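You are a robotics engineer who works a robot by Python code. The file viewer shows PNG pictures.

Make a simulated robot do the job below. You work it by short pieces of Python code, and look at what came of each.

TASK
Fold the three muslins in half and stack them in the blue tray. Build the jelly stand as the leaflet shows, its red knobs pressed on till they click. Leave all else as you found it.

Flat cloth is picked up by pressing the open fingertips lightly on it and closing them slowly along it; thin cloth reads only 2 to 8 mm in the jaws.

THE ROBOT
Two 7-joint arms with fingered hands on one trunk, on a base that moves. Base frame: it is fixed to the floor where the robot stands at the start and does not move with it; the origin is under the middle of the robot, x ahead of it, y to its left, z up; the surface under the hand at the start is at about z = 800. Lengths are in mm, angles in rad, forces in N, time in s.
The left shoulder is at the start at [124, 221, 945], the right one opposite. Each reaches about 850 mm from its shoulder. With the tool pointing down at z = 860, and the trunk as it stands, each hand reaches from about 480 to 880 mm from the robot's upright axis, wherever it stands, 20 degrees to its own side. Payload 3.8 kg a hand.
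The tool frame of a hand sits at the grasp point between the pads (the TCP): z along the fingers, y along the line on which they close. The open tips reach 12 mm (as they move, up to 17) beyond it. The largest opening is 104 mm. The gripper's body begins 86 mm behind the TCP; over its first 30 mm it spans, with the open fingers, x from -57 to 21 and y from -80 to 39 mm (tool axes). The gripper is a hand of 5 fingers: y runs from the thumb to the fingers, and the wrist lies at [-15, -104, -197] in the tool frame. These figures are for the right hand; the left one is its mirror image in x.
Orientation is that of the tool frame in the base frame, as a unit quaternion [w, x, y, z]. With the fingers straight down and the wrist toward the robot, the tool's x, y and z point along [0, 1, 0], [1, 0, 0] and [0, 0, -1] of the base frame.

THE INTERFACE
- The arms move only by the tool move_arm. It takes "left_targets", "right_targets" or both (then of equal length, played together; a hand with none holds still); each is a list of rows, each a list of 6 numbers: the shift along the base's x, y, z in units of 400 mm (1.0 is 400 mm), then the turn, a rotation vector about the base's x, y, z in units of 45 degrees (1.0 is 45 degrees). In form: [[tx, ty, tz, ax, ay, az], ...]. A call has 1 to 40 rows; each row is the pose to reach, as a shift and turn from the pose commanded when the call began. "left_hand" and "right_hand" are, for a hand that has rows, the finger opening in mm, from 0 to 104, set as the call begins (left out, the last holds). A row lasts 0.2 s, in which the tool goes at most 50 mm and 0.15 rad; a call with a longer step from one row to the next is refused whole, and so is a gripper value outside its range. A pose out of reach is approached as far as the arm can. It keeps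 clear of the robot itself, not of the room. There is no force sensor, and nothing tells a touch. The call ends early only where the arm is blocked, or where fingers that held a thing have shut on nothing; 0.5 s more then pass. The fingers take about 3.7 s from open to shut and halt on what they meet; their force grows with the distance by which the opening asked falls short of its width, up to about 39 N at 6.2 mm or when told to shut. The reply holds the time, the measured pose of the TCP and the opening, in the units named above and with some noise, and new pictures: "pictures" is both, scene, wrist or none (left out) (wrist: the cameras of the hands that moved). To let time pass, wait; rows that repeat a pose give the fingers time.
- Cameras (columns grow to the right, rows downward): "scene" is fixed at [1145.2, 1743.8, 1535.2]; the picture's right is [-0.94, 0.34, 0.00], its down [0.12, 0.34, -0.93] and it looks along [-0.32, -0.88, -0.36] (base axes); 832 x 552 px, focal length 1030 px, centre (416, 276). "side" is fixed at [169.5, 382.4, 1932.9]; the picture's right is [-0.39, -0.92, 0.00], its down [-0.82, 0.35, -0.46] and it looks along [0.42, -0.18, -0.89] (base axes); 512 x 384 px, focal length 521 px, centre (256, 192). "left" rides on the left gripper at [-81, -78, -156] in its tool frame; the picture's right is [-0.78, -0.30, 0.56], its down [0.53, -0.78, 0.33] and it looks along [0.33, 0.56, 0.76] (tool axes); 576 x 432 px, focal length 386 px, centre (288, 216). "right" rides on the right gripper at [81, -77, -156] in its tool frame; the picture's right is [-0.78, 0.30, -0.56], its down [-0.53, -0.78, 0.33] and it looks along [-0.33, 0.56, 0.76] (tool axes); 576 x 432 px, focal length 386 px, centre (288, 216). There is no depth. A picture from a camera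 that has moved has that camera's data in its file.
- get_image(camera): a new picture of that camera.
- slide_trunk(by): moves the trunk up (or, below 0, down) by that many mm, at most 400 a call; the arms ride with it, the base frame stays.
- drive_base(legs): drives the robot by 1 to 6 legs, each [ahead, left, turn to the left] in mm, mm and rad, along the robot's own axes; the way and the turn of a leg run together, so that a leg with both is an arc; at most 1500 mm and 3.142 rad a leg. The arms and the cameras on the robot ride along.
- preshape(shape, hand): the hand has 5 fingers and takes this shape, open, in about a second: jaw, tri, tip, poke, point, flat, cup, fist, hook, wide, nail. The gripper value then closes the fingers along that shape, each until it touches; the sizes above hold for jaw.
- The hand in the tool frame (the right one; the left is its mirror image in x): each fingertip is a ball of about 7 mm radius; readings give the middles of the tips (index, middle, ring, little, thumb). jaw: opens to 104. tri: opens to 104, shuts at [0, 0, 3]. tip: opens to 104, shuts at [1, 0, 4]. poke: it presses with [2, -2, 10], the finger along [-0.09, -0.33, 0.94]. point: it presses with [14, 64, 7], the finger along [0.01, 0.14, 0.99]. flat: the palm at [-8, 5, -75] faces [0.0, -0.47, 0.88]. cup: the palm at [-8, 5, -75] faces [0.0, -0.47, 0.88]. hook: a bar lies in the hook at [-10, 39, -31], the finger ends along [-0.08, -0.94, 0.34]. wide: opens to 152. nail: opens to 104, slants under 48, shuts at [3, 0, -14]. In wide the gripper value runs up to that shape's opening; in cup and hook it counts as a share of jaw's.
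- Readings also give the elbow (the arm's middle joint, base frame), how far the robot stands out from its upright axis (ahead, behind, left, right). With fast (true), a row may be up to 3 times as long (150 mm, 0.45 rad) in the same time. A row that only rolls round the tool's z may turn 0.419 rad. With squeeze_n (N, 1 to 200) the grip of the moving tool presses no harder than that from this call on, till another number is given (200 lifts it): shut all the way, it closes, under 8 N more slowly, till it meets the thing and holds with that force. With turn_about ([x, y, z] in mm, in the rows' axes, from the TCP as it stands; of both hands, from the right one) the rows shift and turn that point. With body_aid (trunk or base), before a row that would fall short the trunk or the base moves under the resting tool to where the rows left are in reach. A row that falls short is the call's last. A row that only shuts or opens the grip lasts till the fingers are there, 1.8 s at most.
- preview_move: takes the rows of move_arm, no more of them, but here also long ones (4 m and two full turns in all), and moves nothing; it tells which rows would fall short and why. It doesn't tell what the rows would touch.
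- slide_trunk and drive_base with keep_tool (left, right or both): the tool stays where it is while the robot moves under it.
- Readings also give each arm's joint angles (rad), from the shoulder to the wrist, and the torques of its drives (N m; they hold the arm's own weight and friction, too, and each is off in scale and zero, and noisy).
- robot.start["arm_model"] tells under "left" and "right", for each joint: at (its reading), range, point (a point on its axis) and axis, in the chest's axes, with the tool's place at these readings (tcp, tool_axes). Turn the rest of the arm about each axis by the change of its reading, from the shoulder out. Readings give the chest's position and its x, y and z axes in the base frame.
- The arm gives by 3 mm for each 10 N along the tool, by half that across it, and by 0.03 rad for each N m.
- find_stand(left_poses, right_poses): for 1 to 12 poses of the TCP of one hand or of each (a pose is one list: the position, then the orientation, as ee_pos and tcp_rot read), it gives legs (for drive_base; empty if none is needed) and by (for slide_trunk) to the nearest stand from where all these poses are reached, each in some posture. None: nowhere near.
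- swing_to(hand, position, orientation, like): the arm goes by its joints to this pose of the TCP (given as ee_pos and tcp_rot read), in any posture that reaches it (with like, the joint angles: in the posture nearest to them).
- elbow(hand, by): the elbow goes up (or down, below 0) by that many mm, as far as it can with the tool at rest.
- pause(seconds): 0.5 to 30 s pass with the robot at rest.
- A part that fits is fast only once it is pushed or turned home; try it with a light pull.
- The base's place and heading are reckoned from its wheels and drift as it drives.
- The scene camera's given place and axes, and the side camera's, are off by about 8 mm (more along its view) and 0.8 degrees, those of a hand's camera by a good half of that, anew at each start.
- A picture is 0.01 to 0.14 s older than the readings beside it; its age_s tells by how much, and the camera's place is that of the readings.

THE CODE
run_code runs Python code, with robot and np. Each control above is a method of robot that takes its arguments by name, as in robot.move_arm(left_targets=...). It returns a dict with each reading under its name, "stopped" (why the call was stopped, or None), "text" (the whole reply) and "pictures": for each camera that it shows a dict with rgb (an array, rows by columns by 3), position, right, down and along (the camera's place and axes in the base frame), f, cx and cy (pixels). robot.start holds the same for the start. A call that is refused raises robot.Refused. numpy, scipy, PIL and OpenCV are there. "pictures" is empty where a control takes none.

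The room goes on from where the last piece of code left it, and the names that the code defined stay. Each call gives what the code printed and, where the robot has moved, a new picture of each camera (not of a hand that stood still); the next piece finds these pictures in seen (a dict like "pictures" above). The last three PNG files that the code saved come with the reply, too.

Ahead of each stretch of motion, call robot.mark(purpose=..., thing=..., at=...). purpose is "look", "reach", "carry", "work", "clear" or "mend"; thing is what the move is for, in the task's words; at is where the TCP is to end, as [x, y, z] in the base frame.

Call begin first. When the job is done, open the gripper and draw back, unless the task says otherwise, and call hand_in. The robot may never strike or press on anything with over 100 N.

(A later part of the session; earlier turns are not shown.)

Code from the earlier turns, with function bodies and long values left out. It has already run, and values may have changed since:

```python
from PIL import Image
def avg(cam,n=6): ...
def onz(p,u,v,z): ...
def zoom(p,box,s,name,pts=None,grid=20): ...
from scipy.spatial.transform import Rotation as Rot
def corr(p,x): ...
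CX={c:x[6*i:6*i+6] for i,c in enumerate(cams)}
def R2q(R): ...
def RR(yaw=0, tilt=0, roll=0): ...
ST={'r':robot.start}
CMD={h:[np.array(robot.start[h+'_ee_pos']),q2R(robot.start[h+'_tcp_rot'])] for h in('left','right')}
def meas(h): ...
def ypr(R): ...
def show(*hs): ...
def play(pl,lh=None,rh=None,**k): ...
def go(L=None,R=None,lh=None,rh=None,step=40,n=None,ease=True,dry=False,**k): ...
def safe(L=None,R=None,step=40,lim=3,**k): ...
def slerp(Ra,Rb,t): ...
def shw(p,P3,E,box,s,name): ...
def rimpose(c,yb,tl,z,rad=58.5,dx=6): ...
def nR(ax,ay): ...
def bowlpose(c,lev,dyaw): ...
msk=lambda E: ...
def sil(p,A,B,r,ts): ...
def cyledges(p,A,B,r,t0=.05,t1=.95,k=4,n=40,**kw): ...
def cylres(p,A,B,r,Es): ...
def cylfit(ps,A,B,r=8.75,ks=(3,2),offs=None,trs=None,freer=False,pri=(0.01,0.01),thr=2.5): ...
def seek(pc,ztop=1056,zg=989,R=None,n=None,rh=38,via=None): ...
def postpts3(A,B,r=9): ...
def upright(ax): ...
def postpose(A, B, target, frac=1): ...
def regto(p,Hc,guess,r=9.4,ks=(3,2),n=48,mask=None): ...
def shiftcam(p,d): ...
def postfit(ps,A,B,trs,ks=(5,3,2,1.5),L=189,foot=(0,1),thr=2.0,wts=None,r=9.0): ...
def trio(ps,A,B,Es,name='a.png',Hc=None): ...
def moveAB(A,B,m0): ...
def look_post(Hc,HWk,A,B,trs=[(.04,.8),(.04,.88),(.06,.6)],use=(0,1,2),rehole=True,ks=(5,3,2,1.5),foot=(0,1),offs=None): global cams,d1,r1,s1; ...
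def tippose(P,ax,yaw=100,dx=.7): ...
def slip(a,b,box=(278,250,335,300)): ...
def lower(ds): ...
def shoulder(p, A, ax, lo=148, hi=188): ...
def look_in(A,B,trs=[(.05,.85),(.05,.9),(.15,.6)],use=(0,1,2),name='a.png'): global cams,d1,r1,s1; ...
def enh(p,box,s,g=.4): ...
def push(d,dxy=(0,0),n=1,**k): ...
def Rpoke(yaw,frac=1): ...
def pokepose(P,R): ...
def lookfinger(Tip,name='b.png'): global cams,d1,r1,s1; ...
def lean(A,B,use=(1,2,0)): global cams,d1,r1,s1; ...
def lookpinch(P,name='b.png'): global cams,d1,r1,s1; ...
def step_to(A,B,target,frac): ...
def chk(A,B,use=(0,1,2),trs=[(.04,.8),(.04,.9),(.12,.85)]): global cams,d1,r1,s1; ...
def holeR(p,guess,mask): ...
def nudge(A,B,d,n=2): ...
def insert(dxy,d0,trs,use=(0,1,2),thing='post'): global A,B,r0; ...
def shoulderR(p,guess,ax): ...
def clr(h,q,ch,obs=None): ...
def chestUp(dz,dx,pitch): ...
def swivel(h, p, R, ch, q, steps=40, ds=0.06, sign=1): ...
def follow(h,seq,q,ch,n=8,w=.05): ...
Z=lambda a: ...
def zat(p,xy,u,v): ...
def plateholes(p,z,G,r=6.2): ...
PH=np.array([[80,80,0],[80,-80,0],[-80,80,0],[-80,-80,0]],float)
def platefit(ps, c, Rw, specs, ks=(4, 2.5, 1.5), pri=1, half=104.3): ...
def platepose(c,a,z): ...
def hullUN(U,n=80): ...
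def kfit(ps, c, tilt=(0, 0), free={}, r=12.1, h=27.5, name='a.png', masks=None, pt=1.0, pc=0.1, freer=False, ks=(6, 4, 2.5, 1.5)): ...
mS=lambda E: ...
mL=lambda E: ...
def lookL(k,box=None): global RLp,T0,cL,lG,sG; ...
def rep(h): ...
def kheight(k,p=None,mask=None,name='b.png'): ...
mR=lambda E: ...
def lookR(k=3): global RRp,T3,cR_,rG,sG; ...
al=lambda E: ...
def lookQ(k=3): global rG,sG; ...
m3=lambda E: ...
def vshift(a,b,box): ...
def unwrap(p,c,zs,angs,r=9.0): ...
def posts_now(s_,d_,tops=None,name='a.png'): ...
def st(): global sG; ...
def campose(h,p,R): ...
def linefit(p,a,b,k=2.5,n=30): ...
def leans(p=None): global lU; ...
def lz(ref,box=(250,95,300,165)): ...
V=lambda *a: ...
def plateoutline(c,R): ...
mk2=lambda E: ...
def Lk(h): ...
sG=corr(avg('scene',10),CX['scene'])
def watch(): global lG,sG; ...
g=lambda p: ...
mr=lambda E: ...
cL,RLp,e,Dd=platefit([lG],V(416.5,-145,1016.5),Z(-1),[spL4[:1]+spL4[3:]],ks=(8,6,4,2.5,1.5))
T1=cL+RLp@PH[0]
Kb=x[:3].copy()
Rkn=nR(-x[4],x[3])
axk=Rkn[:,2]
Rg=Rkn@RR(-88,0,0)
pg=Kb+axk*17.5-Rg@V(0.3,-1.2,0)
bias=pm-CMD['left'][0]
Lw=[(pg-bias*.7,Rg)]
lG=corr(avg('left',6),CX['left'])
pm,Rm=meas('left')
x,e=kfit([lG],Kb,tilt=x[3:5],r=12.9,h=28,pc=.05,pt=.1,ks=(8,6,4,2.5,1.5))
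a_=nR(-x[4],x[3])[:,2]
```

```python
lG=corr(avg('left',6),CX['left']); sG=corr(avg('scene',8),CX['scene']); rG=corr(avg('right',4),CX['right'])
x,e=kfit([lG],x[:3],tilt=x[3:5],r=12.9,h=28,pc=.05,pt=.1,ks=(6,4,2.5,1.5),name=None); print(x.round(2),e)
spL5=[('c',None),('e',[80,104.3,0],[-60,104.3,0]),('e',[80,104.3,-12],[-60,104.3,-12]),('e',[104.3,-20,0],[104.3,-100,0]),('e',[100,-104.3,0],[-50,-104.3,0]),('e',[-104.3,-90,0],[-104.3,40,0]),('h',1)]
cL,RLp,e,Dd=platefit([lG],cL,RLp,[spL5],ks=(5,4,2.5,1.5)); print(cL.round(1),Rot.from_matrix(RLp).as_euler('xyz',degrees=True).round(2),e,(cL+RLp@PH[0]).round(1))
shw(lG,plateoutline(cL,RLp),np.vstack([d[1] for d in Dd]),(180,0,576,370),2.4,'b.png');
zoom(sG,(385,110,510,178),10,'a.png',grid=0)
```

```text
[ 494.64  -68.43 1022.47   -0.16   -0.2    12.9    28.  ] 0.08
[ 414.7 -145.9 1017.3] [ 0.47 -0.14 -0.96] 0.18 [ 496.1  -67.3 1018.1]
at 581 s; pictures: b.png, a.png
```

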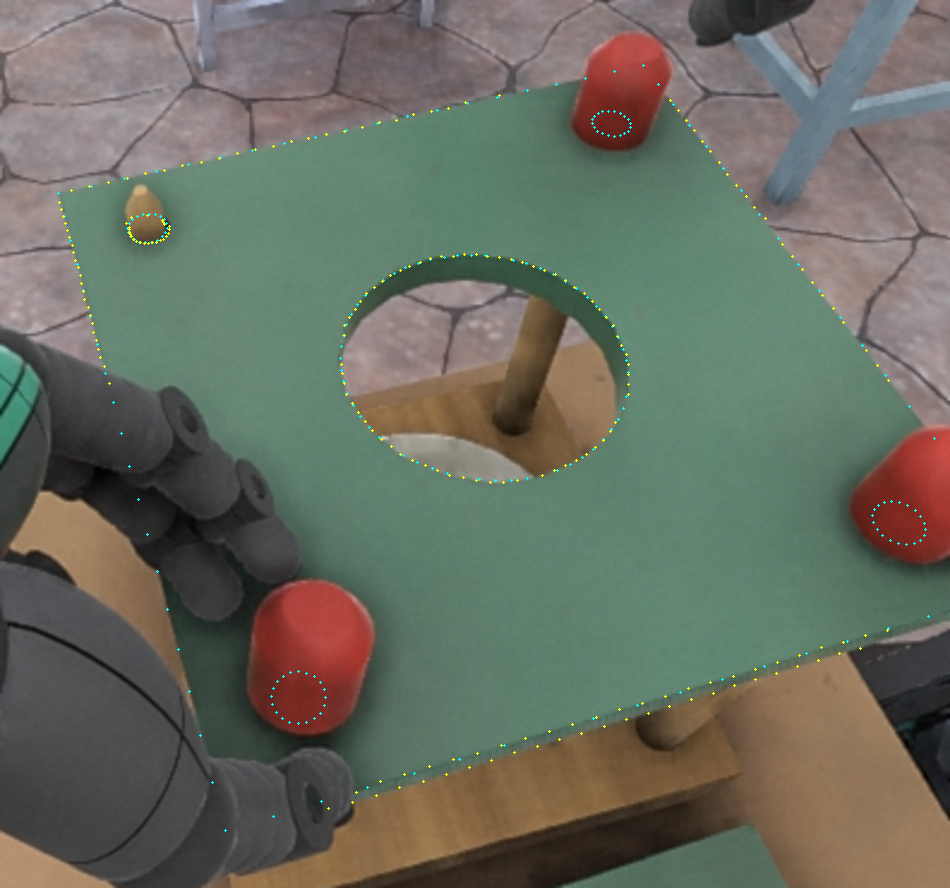

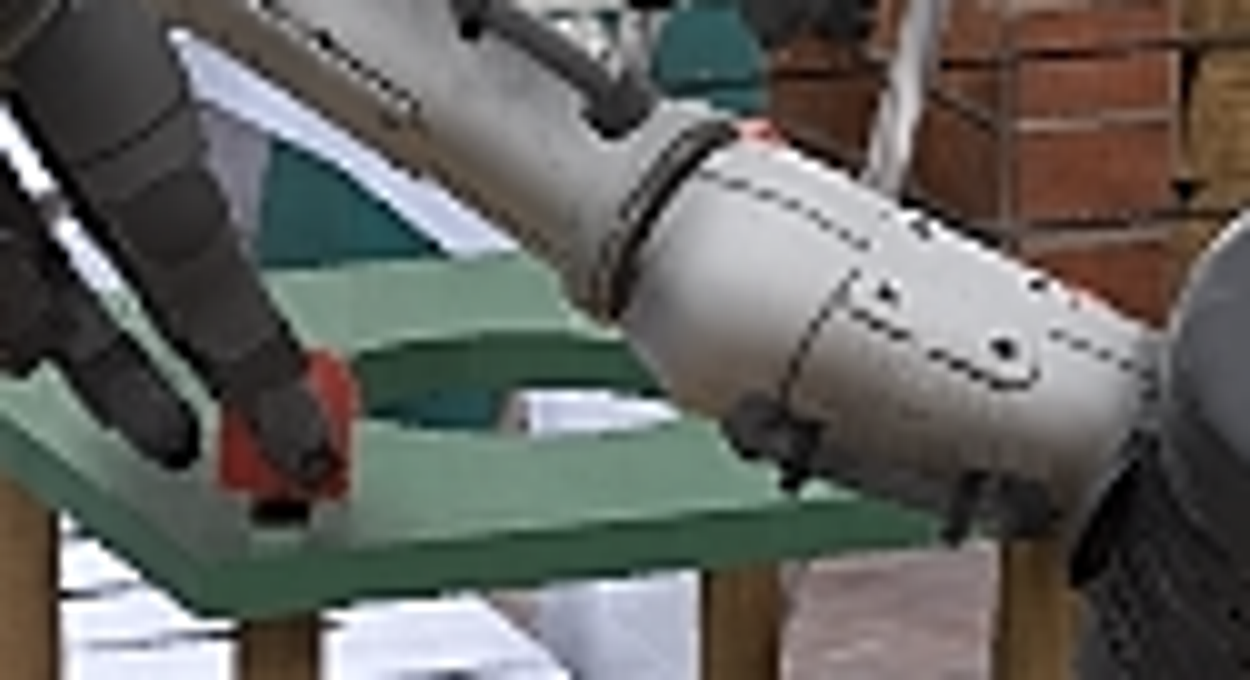

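```python
spR4=[('e',[-104.3,-100,0],[-104.3,100,0]),('e',[-100,-104.3,0],[20,-104.3,0]),('e',[-104.3,-100,-12],[-104.3,100,-12]),('e',[-100,-104.3,-12],[20,-104.3,-12]),('e',[-100,104.3,0],[-88,104.3,0]),('e',[104.3,-100,0],[104.3,-50,0])]
cor=[onz(rG,162,327,1019),onz(rG,304,133,1019)]; print(np.round(cor,1))
yw=np.degrees(np.arctan2(*(cor[1]-cor[0])[1::-1]))-90; c0=cor[0]+Z(yw)@V(104.3,104.3,0); print(c0,yw)
cR_,RRp,e,Dd=platefit([rG],c0,Z(yw),[spR4],ks=(3,2.5,1.5,1.5),pri=3); T3=cR_+RRp@PH[3]; print(cR_.round(1),Rot.from_matrix(RRp).as_euler('xyz',degrees=True).round(2),e,T3.round(1))
shw(rG,plateoutline(cR_,RRp),np.vstack([d[1] for d in Dd]),(140,110,470,432),3,'b.png');
x3,e=kfit([rG],T3,r=12.6,h=27.6,pc=.05,pt=.3,ks=(6,4,2.5,1.5),masks=[lambda E:~((E[:,0]>240)&(E[:,1]>322))]); print(x3.round(2),e)
```

```text
[[ 313.7 -248.6 1019. ]
 [ 316.3  -39.9 1019. ]]
[ 419.29531046 -145.53878242 1019.        ] -0.6939552083805438
[ 417.6 -143.8 1019.9] [ 0.34 -1.08 -0.99] 0.11 [ 336.3 -222.4 1017.9]
[ 336.49 -223.13 1022.83   -0.03   -0.07   12.6    27.6 ] 0.06
at 581 s; pictures: b.png, a.png
```

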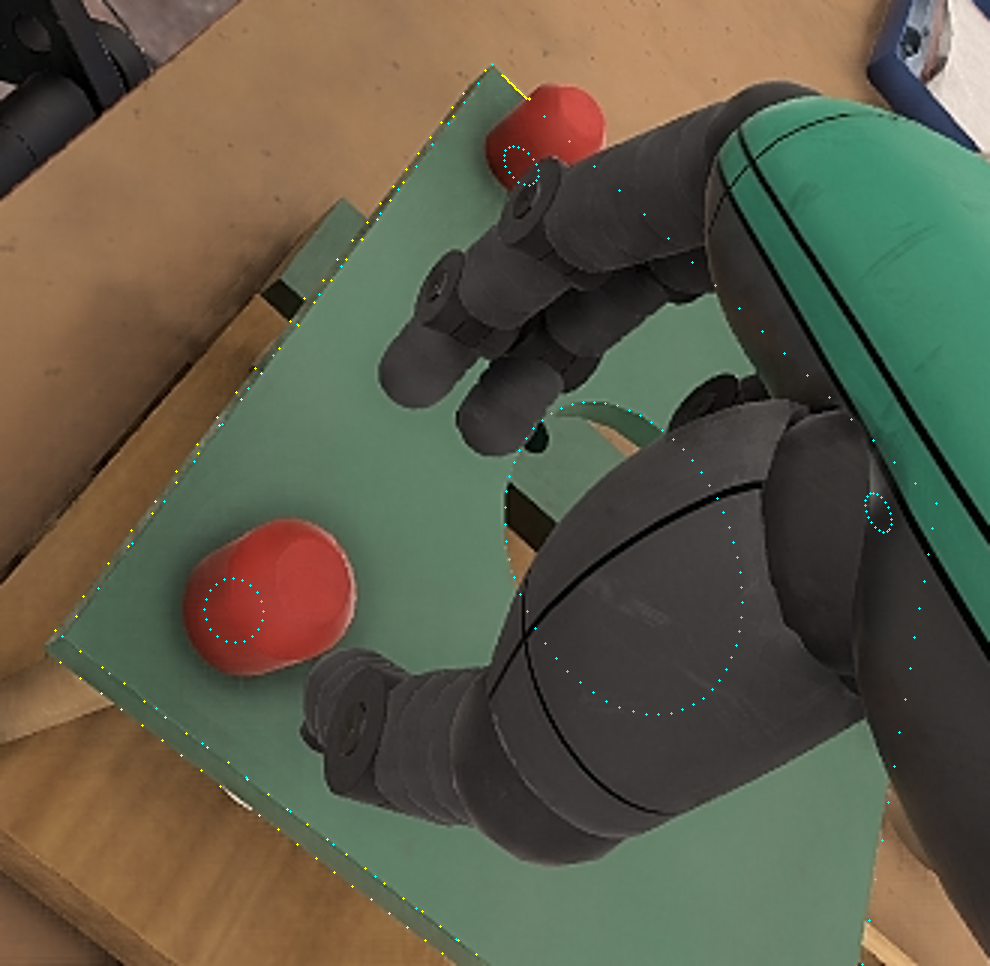

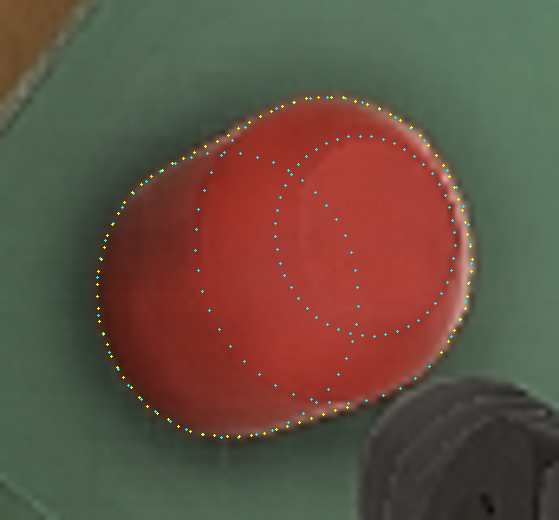

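```python
Rg4=RR(100,7,0); p4=V(336.8,-222.6,1036.3)-Rg4@V(-.6,-1.5,0)
p0,Rc=CMD['left']; RwL=RR(-91,0,0)
Lw=[(p0+V(14,0,26),slerp(Rc,RwL,.15)),(V(480,-66,1085),slerp(Rc,RwL,.6)),(V(416,-72,1066),RwL)]
Rw=[(p4+[0,0,36],RR(100,5,0)),(p4+[0,0,24],RR(100,6,0)),(p4,Rg4)]
print(safe(Lw,Rw,step=28,skip=('knobs',)))
robot.mark(purpose='mend',thing='red knob (take it off to reach the loose post)',at=list(p4))
r=go(Lw,Rw,step=28,rh=36,lh=42); show(); r0=r
rG=corr(avg('right',4),CX['right']); pm,Rm=meas('right')
x3,e=kfit([rG],V(337,-222,1019),r=12.9,h=28,pc=.05,pt=.3,ks=(6,4,2.5,1.5),masks=[lambda E:~((E[:,0]>235)&(E[:,1]>312))&~((E[:,1]<262)&(E[:,0]>262))]); print(x3.round(2),e)
a_=nR(-x3[4],x3[3])[:,2]; print('knob at 13 mm in tool',(Rm.T@(x3[:3]+13*a_-pm)).round(1))
```

```text
clear {} ikerr {'left': np.float64(0.0), 'right': np.float64(0.0)} {'left': array([ 1.87,  0.35, -1.07,  1.83,  1.81, -1.41, -0.04]), 'right': array([ 2.07,  1.67, -1.33,  2.23,  2.56, -1.59, -0.97])}
True
left [ 415.6  -72.2 1066.5] ypr [-91.1   0.2  -0.2] gap 40.9 dev [-0.4 -0.2  0.5] q [1.803, 0.311, -1.0, 1.831, 1.754, -1.471, -0.023] tq [11.42, -0.58, 11.83, -0.76, 0.16, 0.41, -0.04] elbow [401.1, 310.1, 1088.0]
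right [ 336.  -221.2 1035.9] ypr [100.    7.1   0.1] gap 34.9 dev [ 0.   0.  -0.6] q [2.093, 1.677, -1.347, 2.229, 2.557, -1.59, -0.972] tq [4.76, -1.85, 5.76, -1.51, 0.71, 0.42, -0.18] elbow [115.1, -493.0, 1077.9]
base [39.7, 20.1, 0.001] chest [78.1, 21.4, 1081.2] t 583.2
[ 338.49 -220.66 1017.03   -0.02   -0.05   12.9    28.  ] 0.09
knob at 13 mm in tool [-2.2 -1.2  5.8]
at 583 s; pictures: scene, right, left, side, a.png
```

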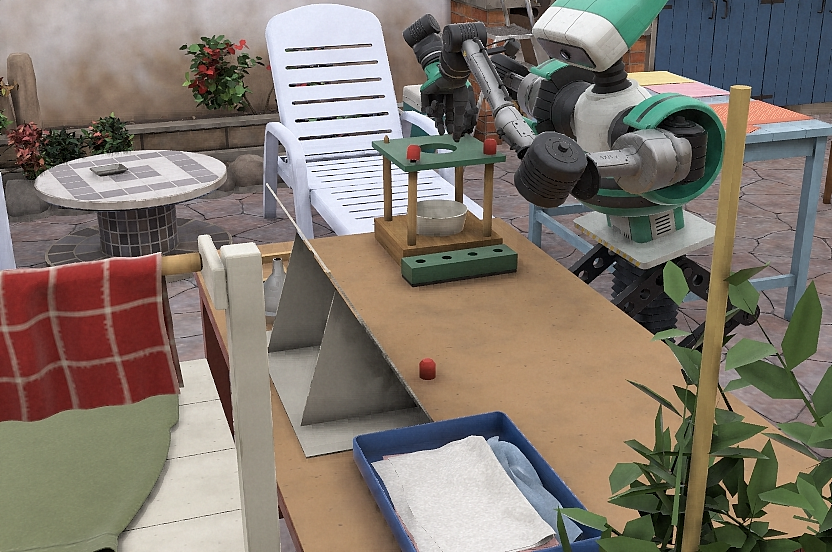

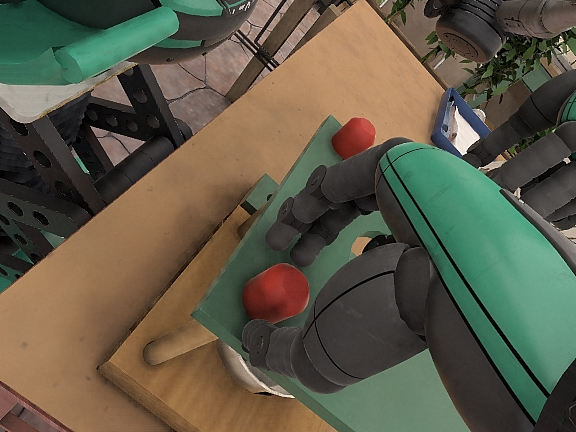

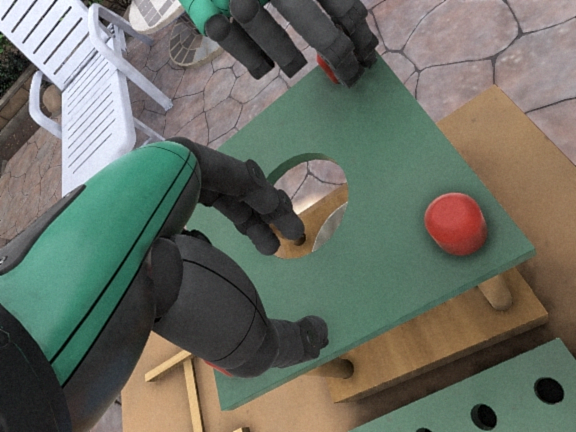

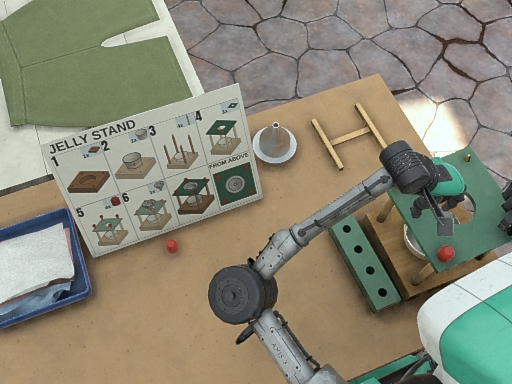

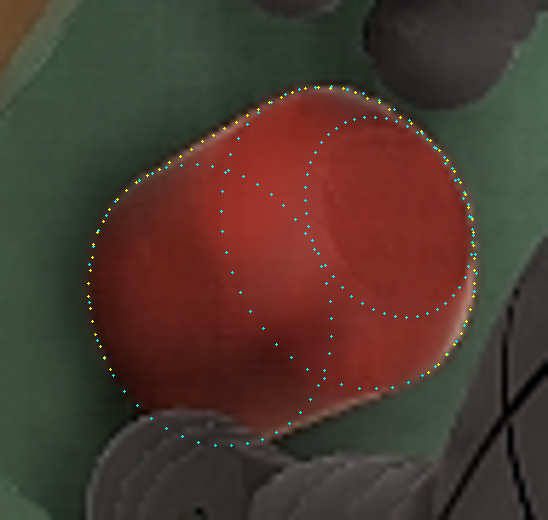

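```python
lB=corr(avg('left',5),CX['left']); sA=corr(avg('scene',8),CX['scene'])
p4=CMD['right'][0]+V(.4,-.3,.3)
r=play({'right':[(p4,Rg4)]*4},rh=0,squeeze_n=18); rep('right')
rB=corr(avg('right',4),CX['right']); zoom(rB,(200,220,340,360),6,'a.png',grid=0)
```

```text
None right [ 336.2 -222.  1036.1] dev [-0.2 -0.5 -0.7] gap 15.3 F [-0.1 -0.6 -4.8] [[9.1, 12.0, 3.7], [-9.6, 16.8, 4.2], [-0.4, -18.2, 2.7]]
at 586 s; pictures: scene, right, side, a.png
```

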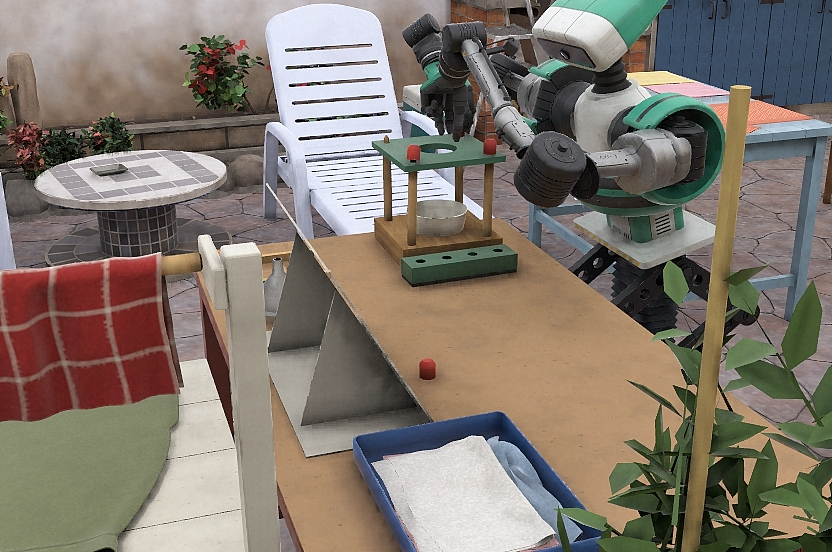

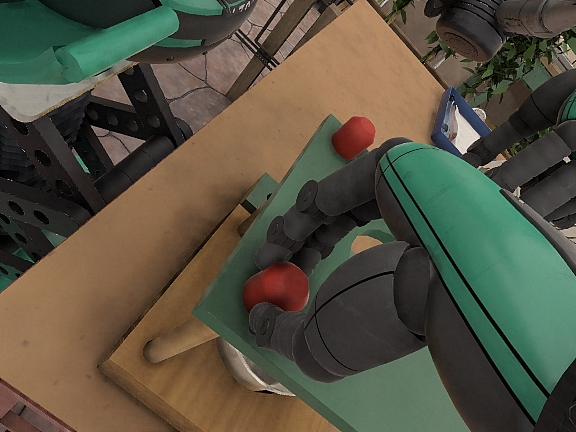

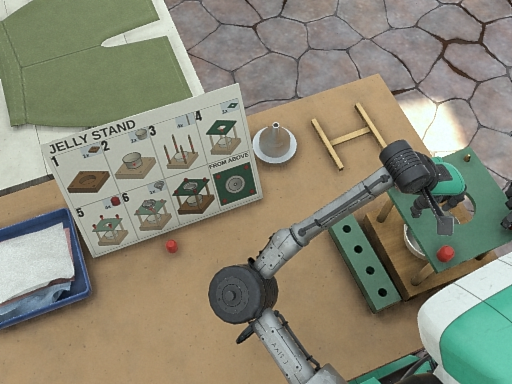

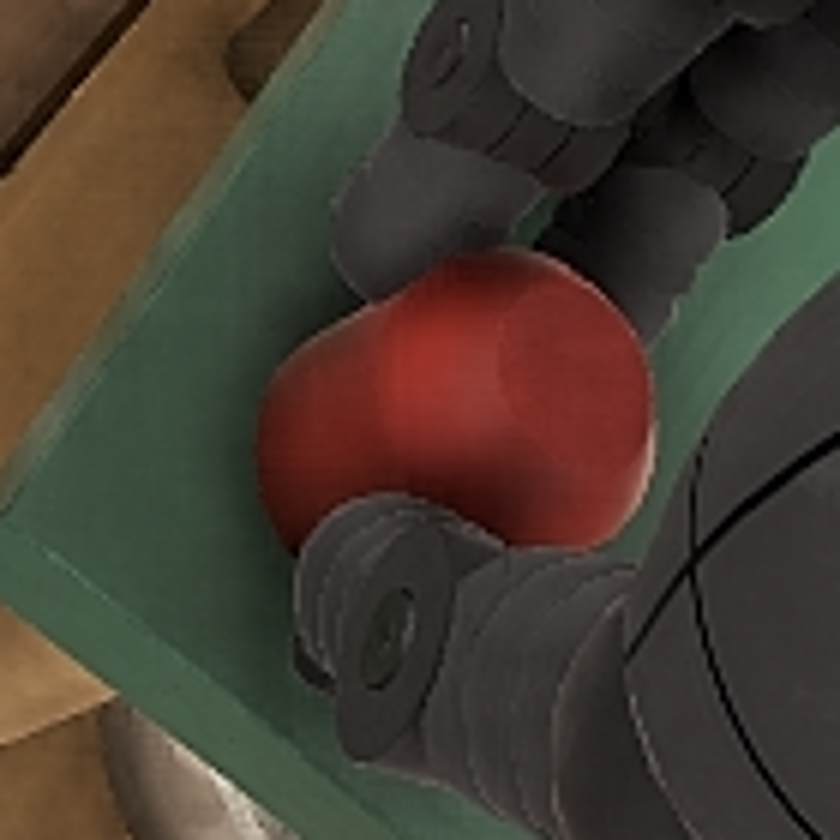

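```python
robot.mark(purpose='mend',thing='red knob (lever it off its catch)',at=list(p4))
p4=CMD['right'][0].copy()
def pryinfo(name='a.png'):
    global rG,lG,sG
    rG=corr(avg('right',4),CX['right']); lG=corr(avg('left',5),CX['left']); sG=corr(avg('scene',8),CX['scene'])
    f=lambda a,b,bx:tuple(float(v) for v in vshift(a,b,bx))
    print('left cam: H4 corner',f(lB,lG,(372,52,396,76)),'H3 corner',f(lB,lG,(515,235,542,265)),'board',f(lB,lG,(530,300,555,330)))
    pm,Rm=meas('right')
    x,e=kfit([rG],V(337.5,-221.5,1019),r=12.75,h=27.8,pc=.05,pt=.3,ks=(6,4,2.5,1.5),name=None,masks=[lambda E:~((E[:,0]>247)&(E[:,0]<287)&(E[:,1]>298))&~((E[:,1]<272)&(E[:,0]>255)&(E[:,0]<277))]); print('knob',x[:5].round(2),e)
    a=Image.fromarray(rG['rgb']).crop((180,220,340,380)).resize((700,700),Image.BICUBIC); b=Image.fromarray(lG['rgb']).crop((300,20,400,120)).resize((700,700),Image.BICUBIC)
    o=Image.new('RGB',(1400,700)); o.paste(a,(0,0)); o.paste(b,(700,0)); o.save(name)
r=play({'right':[(p4+V(.2,.3,.2)*i,RR(100,7-3.3*i,0)) for i in (1,2,3,4)]}); rep('right'); pryinfo()
```

```text
None right [ 337.5 -220.3 1037.1] dev [ 0.3  0.  -0.5] gap 14.7 F [-1.6  2.6 -5.9] [[9.2, 10.8, 3.1], [-9.2, 15.4, 3.7], [1.3, -17.9, 2.3]]
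left cam: H4 corner (-2.38, 1.38, 0.97) H3 corner (-1.38, 1.25, 0.95) board (-0.88, 0.0, 0.98)
knob [ 339.   -221.04 1018.57   -0.01   -0.04] 0.08
at 587 s; pictures: scene, right, side, a.png
```

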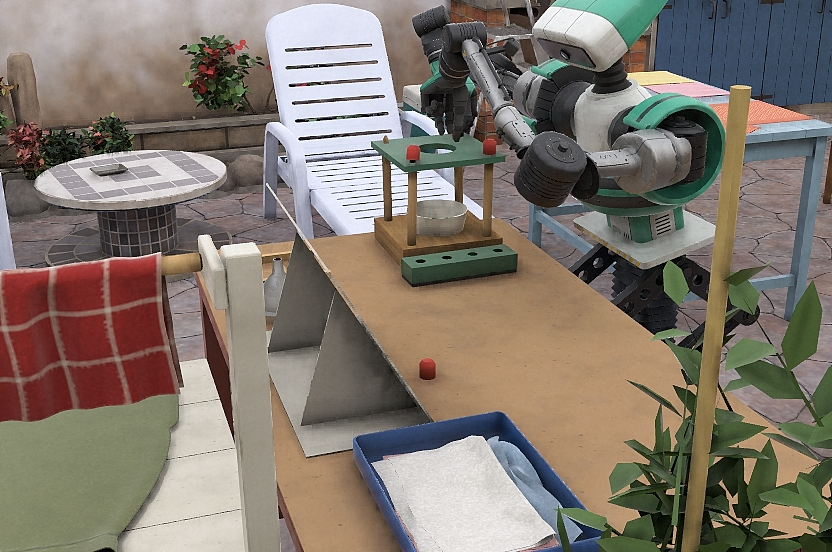

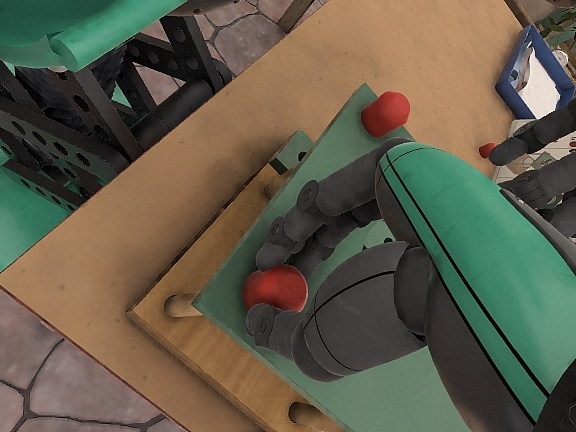

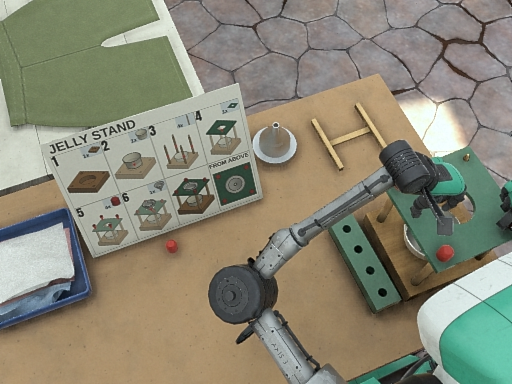

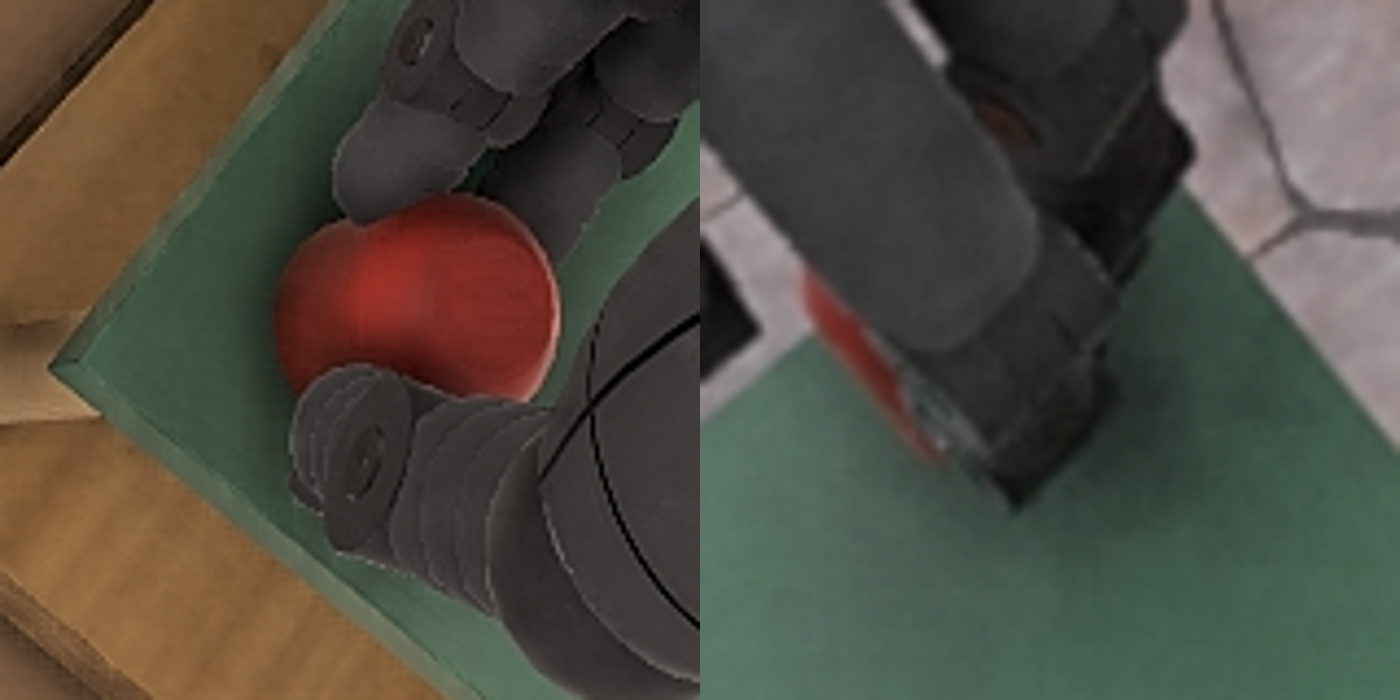

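```python
RpL=RR(-78,12,0); pL=V(339,-157,1036)
Lw=[(V(375,-110,1072),RR(-85,8,0)),(V(340,-148,1058),RpL),(pL+[0,2,0],RpL)]
Rw=[(p4+V(.5,.6,.4),RR(100,2,0)),(p4+V(.3,0,0),RR(100,8,0)),(p4+V(.3,0,0),RR(100,8,0))]
print(safe(Lw,Rw,step=25,skip=('knobs',),lim=-50))
robot.mark(purpose='mend',thing='jelly stand top plate (hold it down)',at=list(pL))
```

```text
clear {'LR': (24, 'palm_i', 'palm_i', 6)} ikerr {'left': np.float64(0.0), 'right': np.float64(0.0)} {'left': array([ 1.83,  0.24, -1.16,  2.12,  1.37, -1.18,  0.58]), 'right': array([ 2.05,  1.68, -1.32,  2.22,  2.57, -1.58, -0.99])}
True
at 587 s; pictures: scene, side
```

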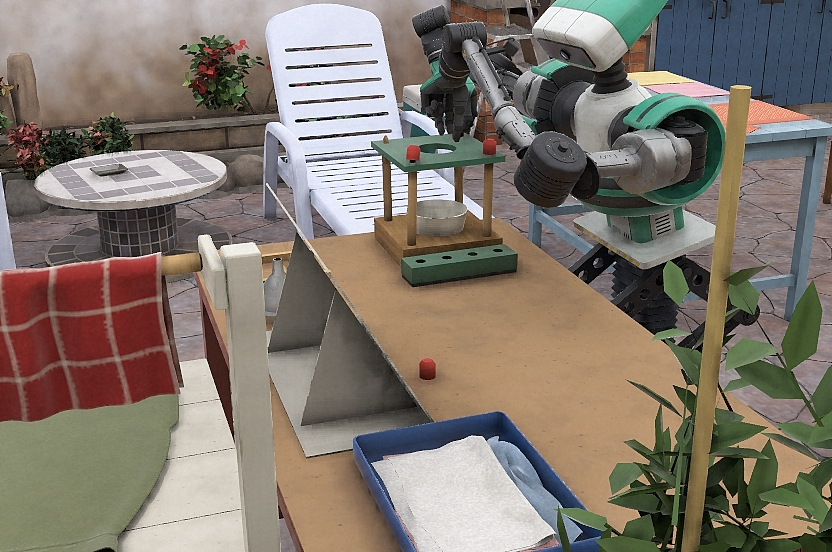

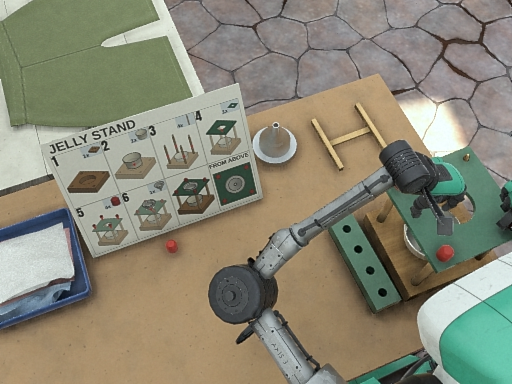

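```python
Lw=[(V(378,-105,1072),RR(-85,8,0)),(V(342,-140,1058),RpL),(V(339,-147,1038),RpL)]
r=go(Lw,Rw,step=20,lh=0); show(); rep('right'); 
lG=corr(avg('left',5),CX['left']); rG=corr(avg('right',4),CX['right']); dG=corr(avg('side',6),CX['side'])
a=Image.fromarray(np.uint8(255*(lG['rgb']/255.)**.6)).crop((140,70,400,330)).resize((770,770),Image.BICUBIC); b=Image.fromarray(np.uint8(255*(rG['rgb']/255.)**.6)).crop((200,60,480,340)).resize((770,770),Image.BICUBIC)
o=Image.new('RGB',(1540,770)); o.paste(a,(0,0)); o.paste(b,(770,0)); o.save('b.png'); print(r['left_fingertips'])
```

```text
left [ 338.1 -147.2 1038.4] ypr [-78.1  12.   -0.3] gap 0.0 dev [-0.9 -0.2  0.4] q [1.808, 0.246, -1.122, 2.14, 1.375, -1.211, 0.574] tq [9.43, -0.41, 11.64, -1.39, -0.45, 0.49, -0.02] elbow [405.8, 289.1, 1084.0]
right [ 336.3 -221.9 1037. ] ypr [100.1   7.7  -0.2] gap 16.0 dev [-0.4 -0.4  0.2] q [2.084, 1.681, -1.33, 2.222, 2.569, -1.592, -0.977] tq [4.48, -2.1, 5.97, -1.6, 1.08, 0.54, -0.19] elbow [114.8, -492.9, 1076.2]
base [39.7, 20.1, 0.001] chest [79.2, 21.3, 1079.0] t 589.4
None right [ 336.3 -221.9 1037. ] dev [-0.4 -0.4  0.2] gap 16.0 F [ 0.4 -1.  -0.7] [[8.9, 13.7, 3.8], [-8.6, 16.6, 4.8], [0.1, -16.1, 1.6]]
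[[-7.4, 4.9, 3.9], [10.1, 3.7, 2.3], [25.2, -7.2, -59.0], [36.2, -8.9, -65.0], [2.0, -2.2, 1.3]]
at 589 s; pictures: scene, right, left, side, b.png
```

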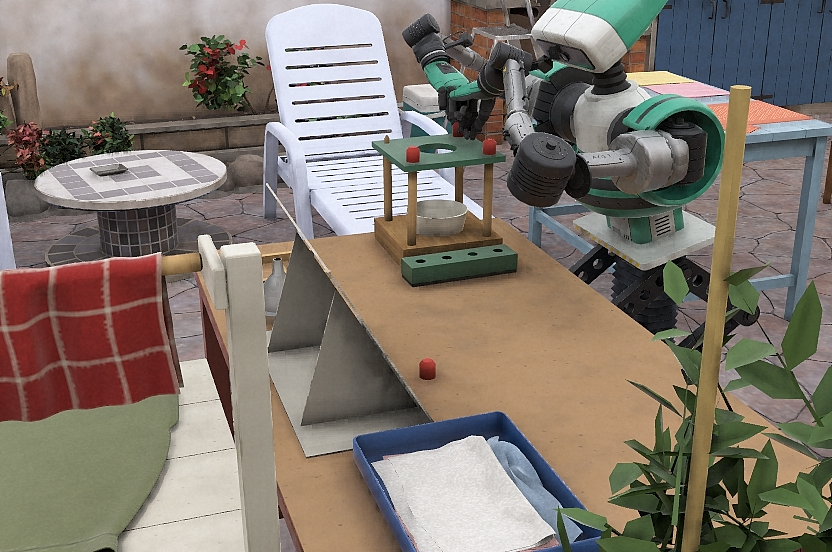

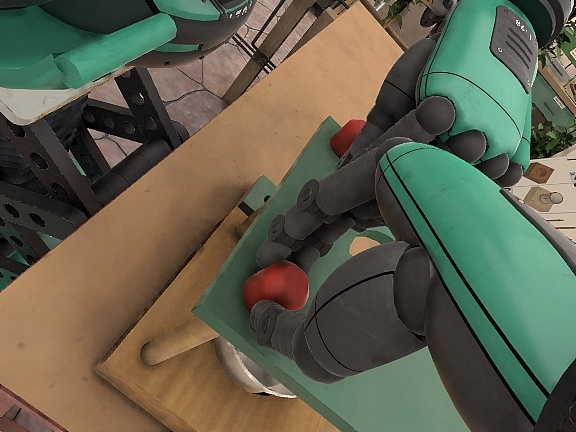

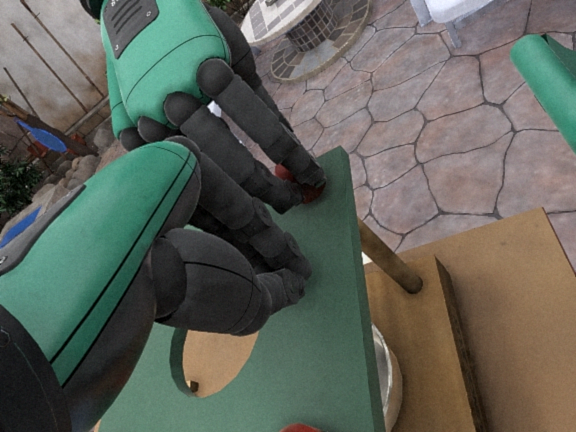

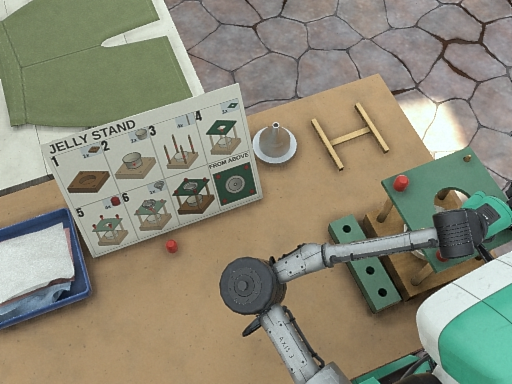

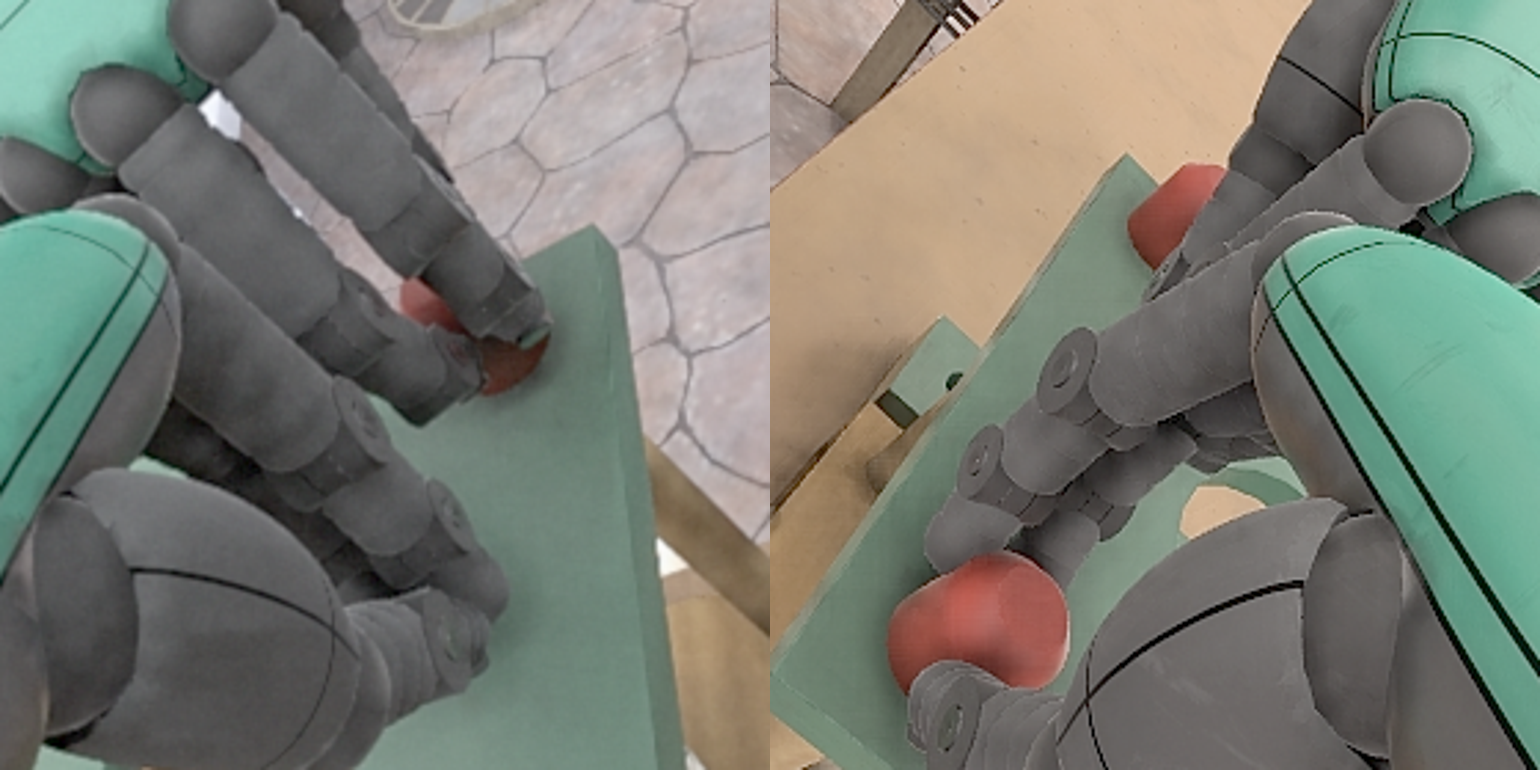

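```python
r0=ST['r']; sA=corr(avg('scene',8),CX['scene'])
r=go([(V(340,-156.5,1035),RpL),(V(340.5,-157,1029),RpL),(V(341.2,-157,1022),RpL)],n=5); rep('left'); rep('right'); watch()
```

```text
None left [ 339.6 -157.  1026.7] dev [-1.6  0.   4.7] gap 0.0 F [-0.4  4.1 12.1] [[-7.6, 1.1, 2.3], [8.9, 2.8, 2.4], [-0.6, 2.1, 1.0]]
None right [ 335.8 -221.8 1037.1] dev [-0.9 -0.3  0.3] gap 16.0 F [-0.1 -0.7 -1.1] [[8.8, 11.9, 4.3], [-8.6, 16.6, 4.8], [0.1, -17.1, 2.2]]
scene shifts px: knob H4 (-0.25, 0.25, 0.67) hole (0.0, 0.0, 0.99) plate H2 corner (0.0, 0.0, 0.99) board (0.0, 0.0, 1.0) (0.0, 0.0, 1.0)
at 591 s; pictures: scene, left, side
```

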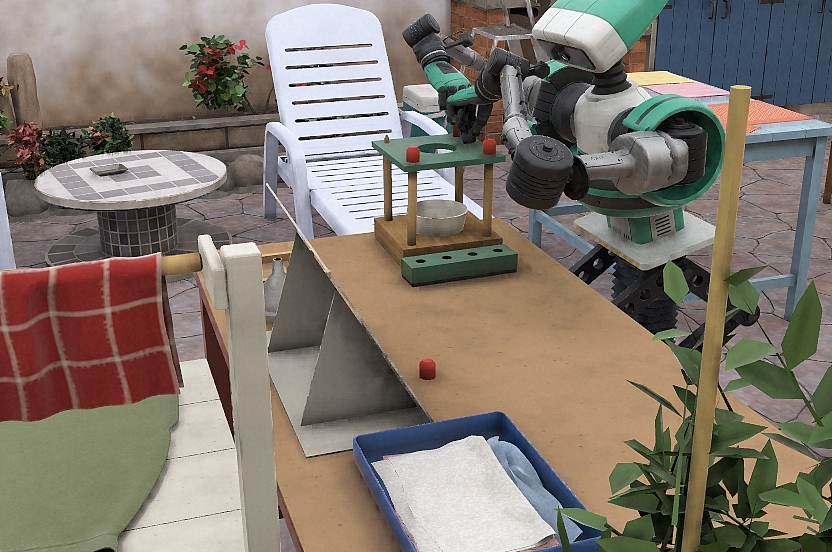

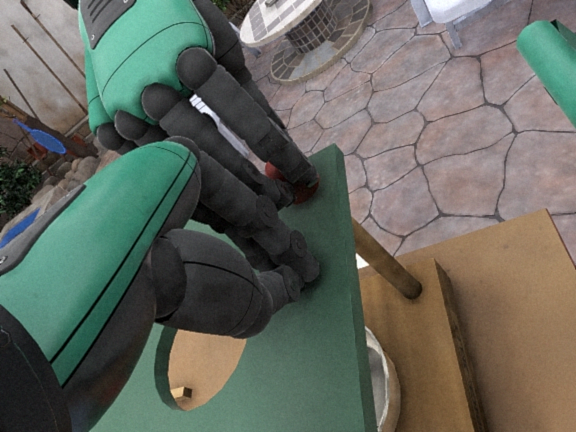

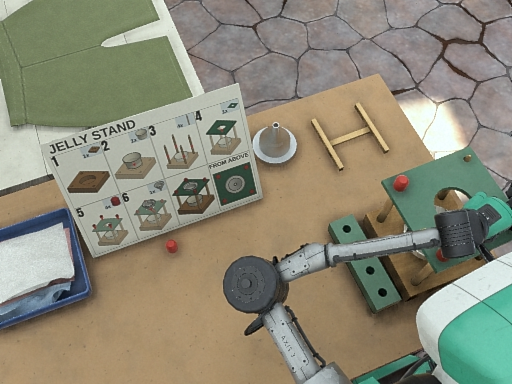

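```python
r=go([(V(342.6,-156.6,1011),RpL)],n=4); rep('left'); rep('right')
lB=corr(avg('left',5),CX['left'])
robot.mark(purpose='mend',thing='red knob (pull it off its catch)',at=[337,-222,1046])
p4,R4=CMD['right']; p4=p4.copy()
for dz in (4,7):
    r=play({'right':[(p4+[-.1*dz,0,dz-1.5],R4),(p4+[-.1*dz,0,dz],R4)]},rh=0,squeeze_n=23); dv=rep('right'); rep('left')
    if r['stopped'] or dv[2]>-1 or r['right_finger_gap']<8: break
def pinfo():
    global rG,lG
    rG=corr(avg('right',4),CX['right']); lG=corr(avg('left',5),CX['left'])
    print('left cam H4 corner',[float(v) for v in vshift(lB,lG,(322,138,348,165))],'board corner',[float(v) for v in vshift(lB,lG,(420,255,445,280))])
    a=Image.fromarray(rG['rgb']).crop((180,220,340,380)).resize((700,700),Image.BICUBIC); b=Image.fromarray(np.uint8(255*(lG['rgb']/255.)**.7)).crop((255,130,355,230)).resize((700,700),Image.BICUBIC)
    o=Image.new('RGB',(1400,700)); o.paste(a,(0,0)); o.paste(b,(700,0)); o.save('a.png')
pinfo()
```

```text
None left [ 340.6 -156.4 1026.2] dev [-2.   0.2 15.2] gap 0.0 F [-1.3 10.8 37.2] [[-9.4, -0.5, 3.4], [10.8, 4.2, 1.7], [0.8, -0.3, -2.0]]
None right [ 334.5 -220.9 1037.4] dev [-2.2  0.6  0.6] gap 16.2 F [-0.7 -0.2 -1.5] [[8.8, 11.9, 4.3], [-8.6, 16.6, 4.8], [-0.1, -17.4, 2.9]]
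None right [ 333.4 -220.5 1041. ] dev [-2.9  1.   0.2] gap 13.9 F [-6.9  2.8  1.7] [[7.3, 4.4, 0.7], [-8.6, 14.9, 3.3], [4.6, -9.2, 0.4]]
None left [ 339.7 -157.9 1026.3] dev [-2.9 -1.3 15.3] gap 0.0 F [ 1.2  6.6 35.7] [[-4.8, -1.2, 2.7], [8.1, 2.9, 0.7], [0.9, 3.1, -2.1]]
left cam H4 corner [-3.38, 1.88, 0.95] board corner [1.62, 0.25, 0.97]
at 594 s; pictures: scene, right, side, a.png
```

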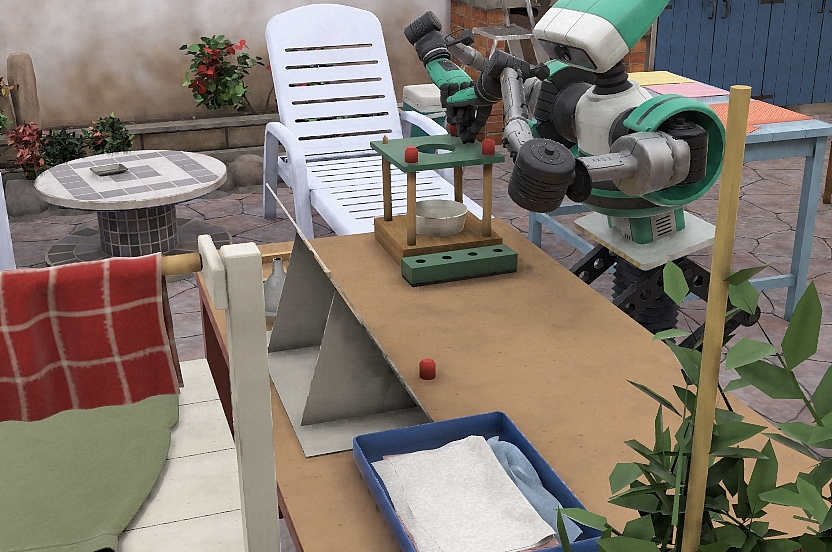

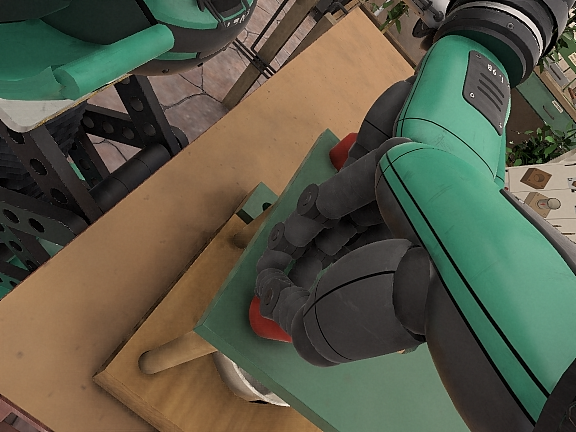

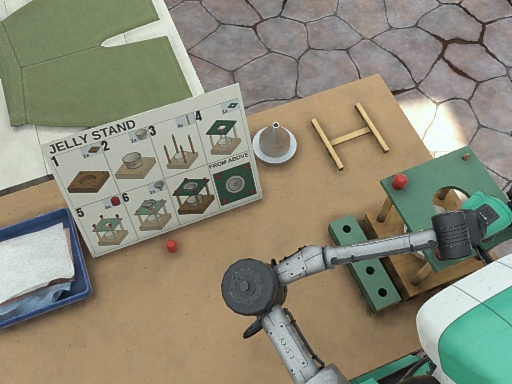

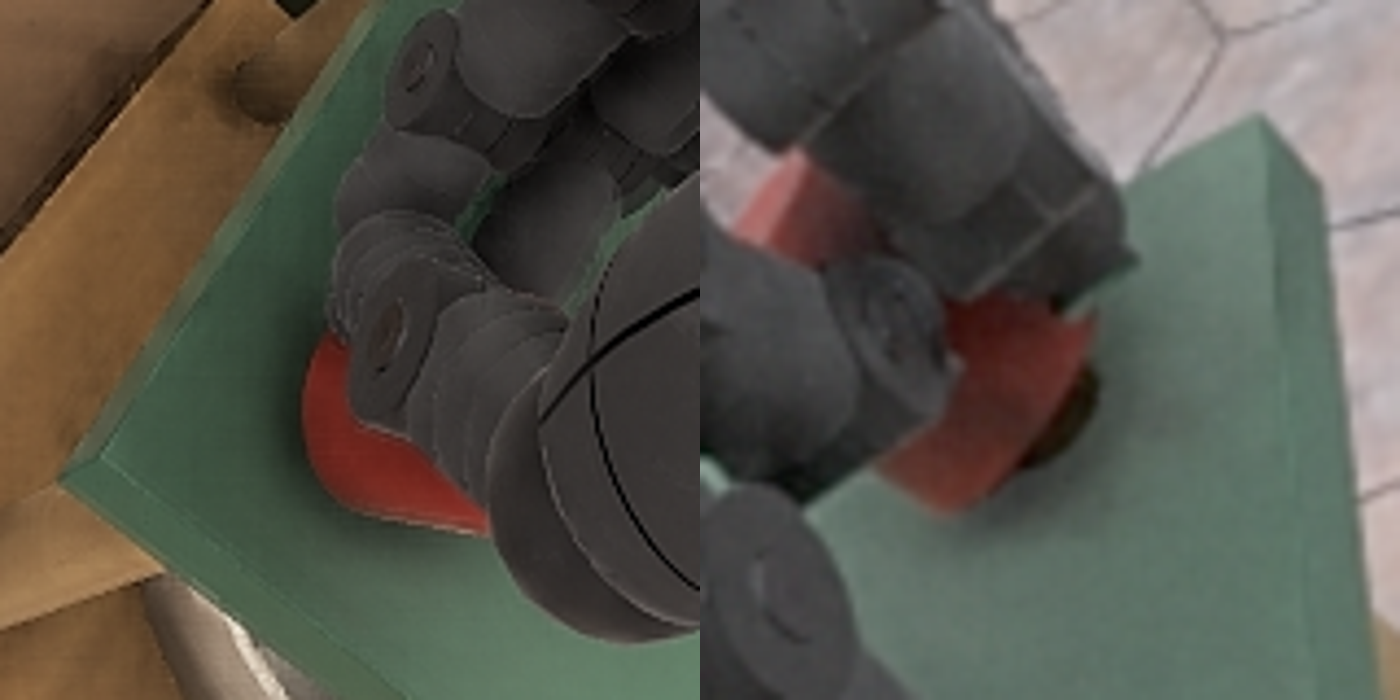

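```python
robot.mark(purpose='clear',thing='red knob',at=[326,-222,1075])
p0=CMD['right'][0].copy()
r=play({'right':[(p0+V(-3.5,0,1),R4),(p0+V(-7,0,3),R4),(p0+V(-9,-1,12),R4),(p0+V(-9,-3,26),R4),(p0+V(-6,-6,36),R4)]},rh=14); rep('right')
r=go([(V(340,-157,1028),RpL),(V(340,-152,1045),RpL)],n=5); rep('left')
pinfo(); watch()
```

```text
None right [ 329.8 -227.5 1076.7] dev [-0.5  0.  -0.1] gap 12.6 F [-1.7  1.5  0.7] [[7.7, 13.4, 3.7], [-9.0, 14.0, 3.7], [0.7, -14.5, 3.5]]
None left [ 339.5 -151.9 1046.4] dev [-0.5  0.1  1.4] gap 3.8 F [ 0.1 -0.4 -0.1] [[-9.8, 3.6, 4.7], [9.4, 5.4, 4.6], [2.4, -12.7, 0.6]]
left cam H4 corner [3.38, 4.0, 0.66] board corner [3.5, 0.25, 0.96]
scene shifts px: knob H4 (-2.12, -3.0, 0.57) hole (-0.25, 0.0, 0.98) plate H2 corner (-0.88, 0.0, 0.99) board (0.0, 0.0, 0.99) (-0.12, 0.0, 0.99)
at 597 s; pictures: scene, right, left, side, a.png
```

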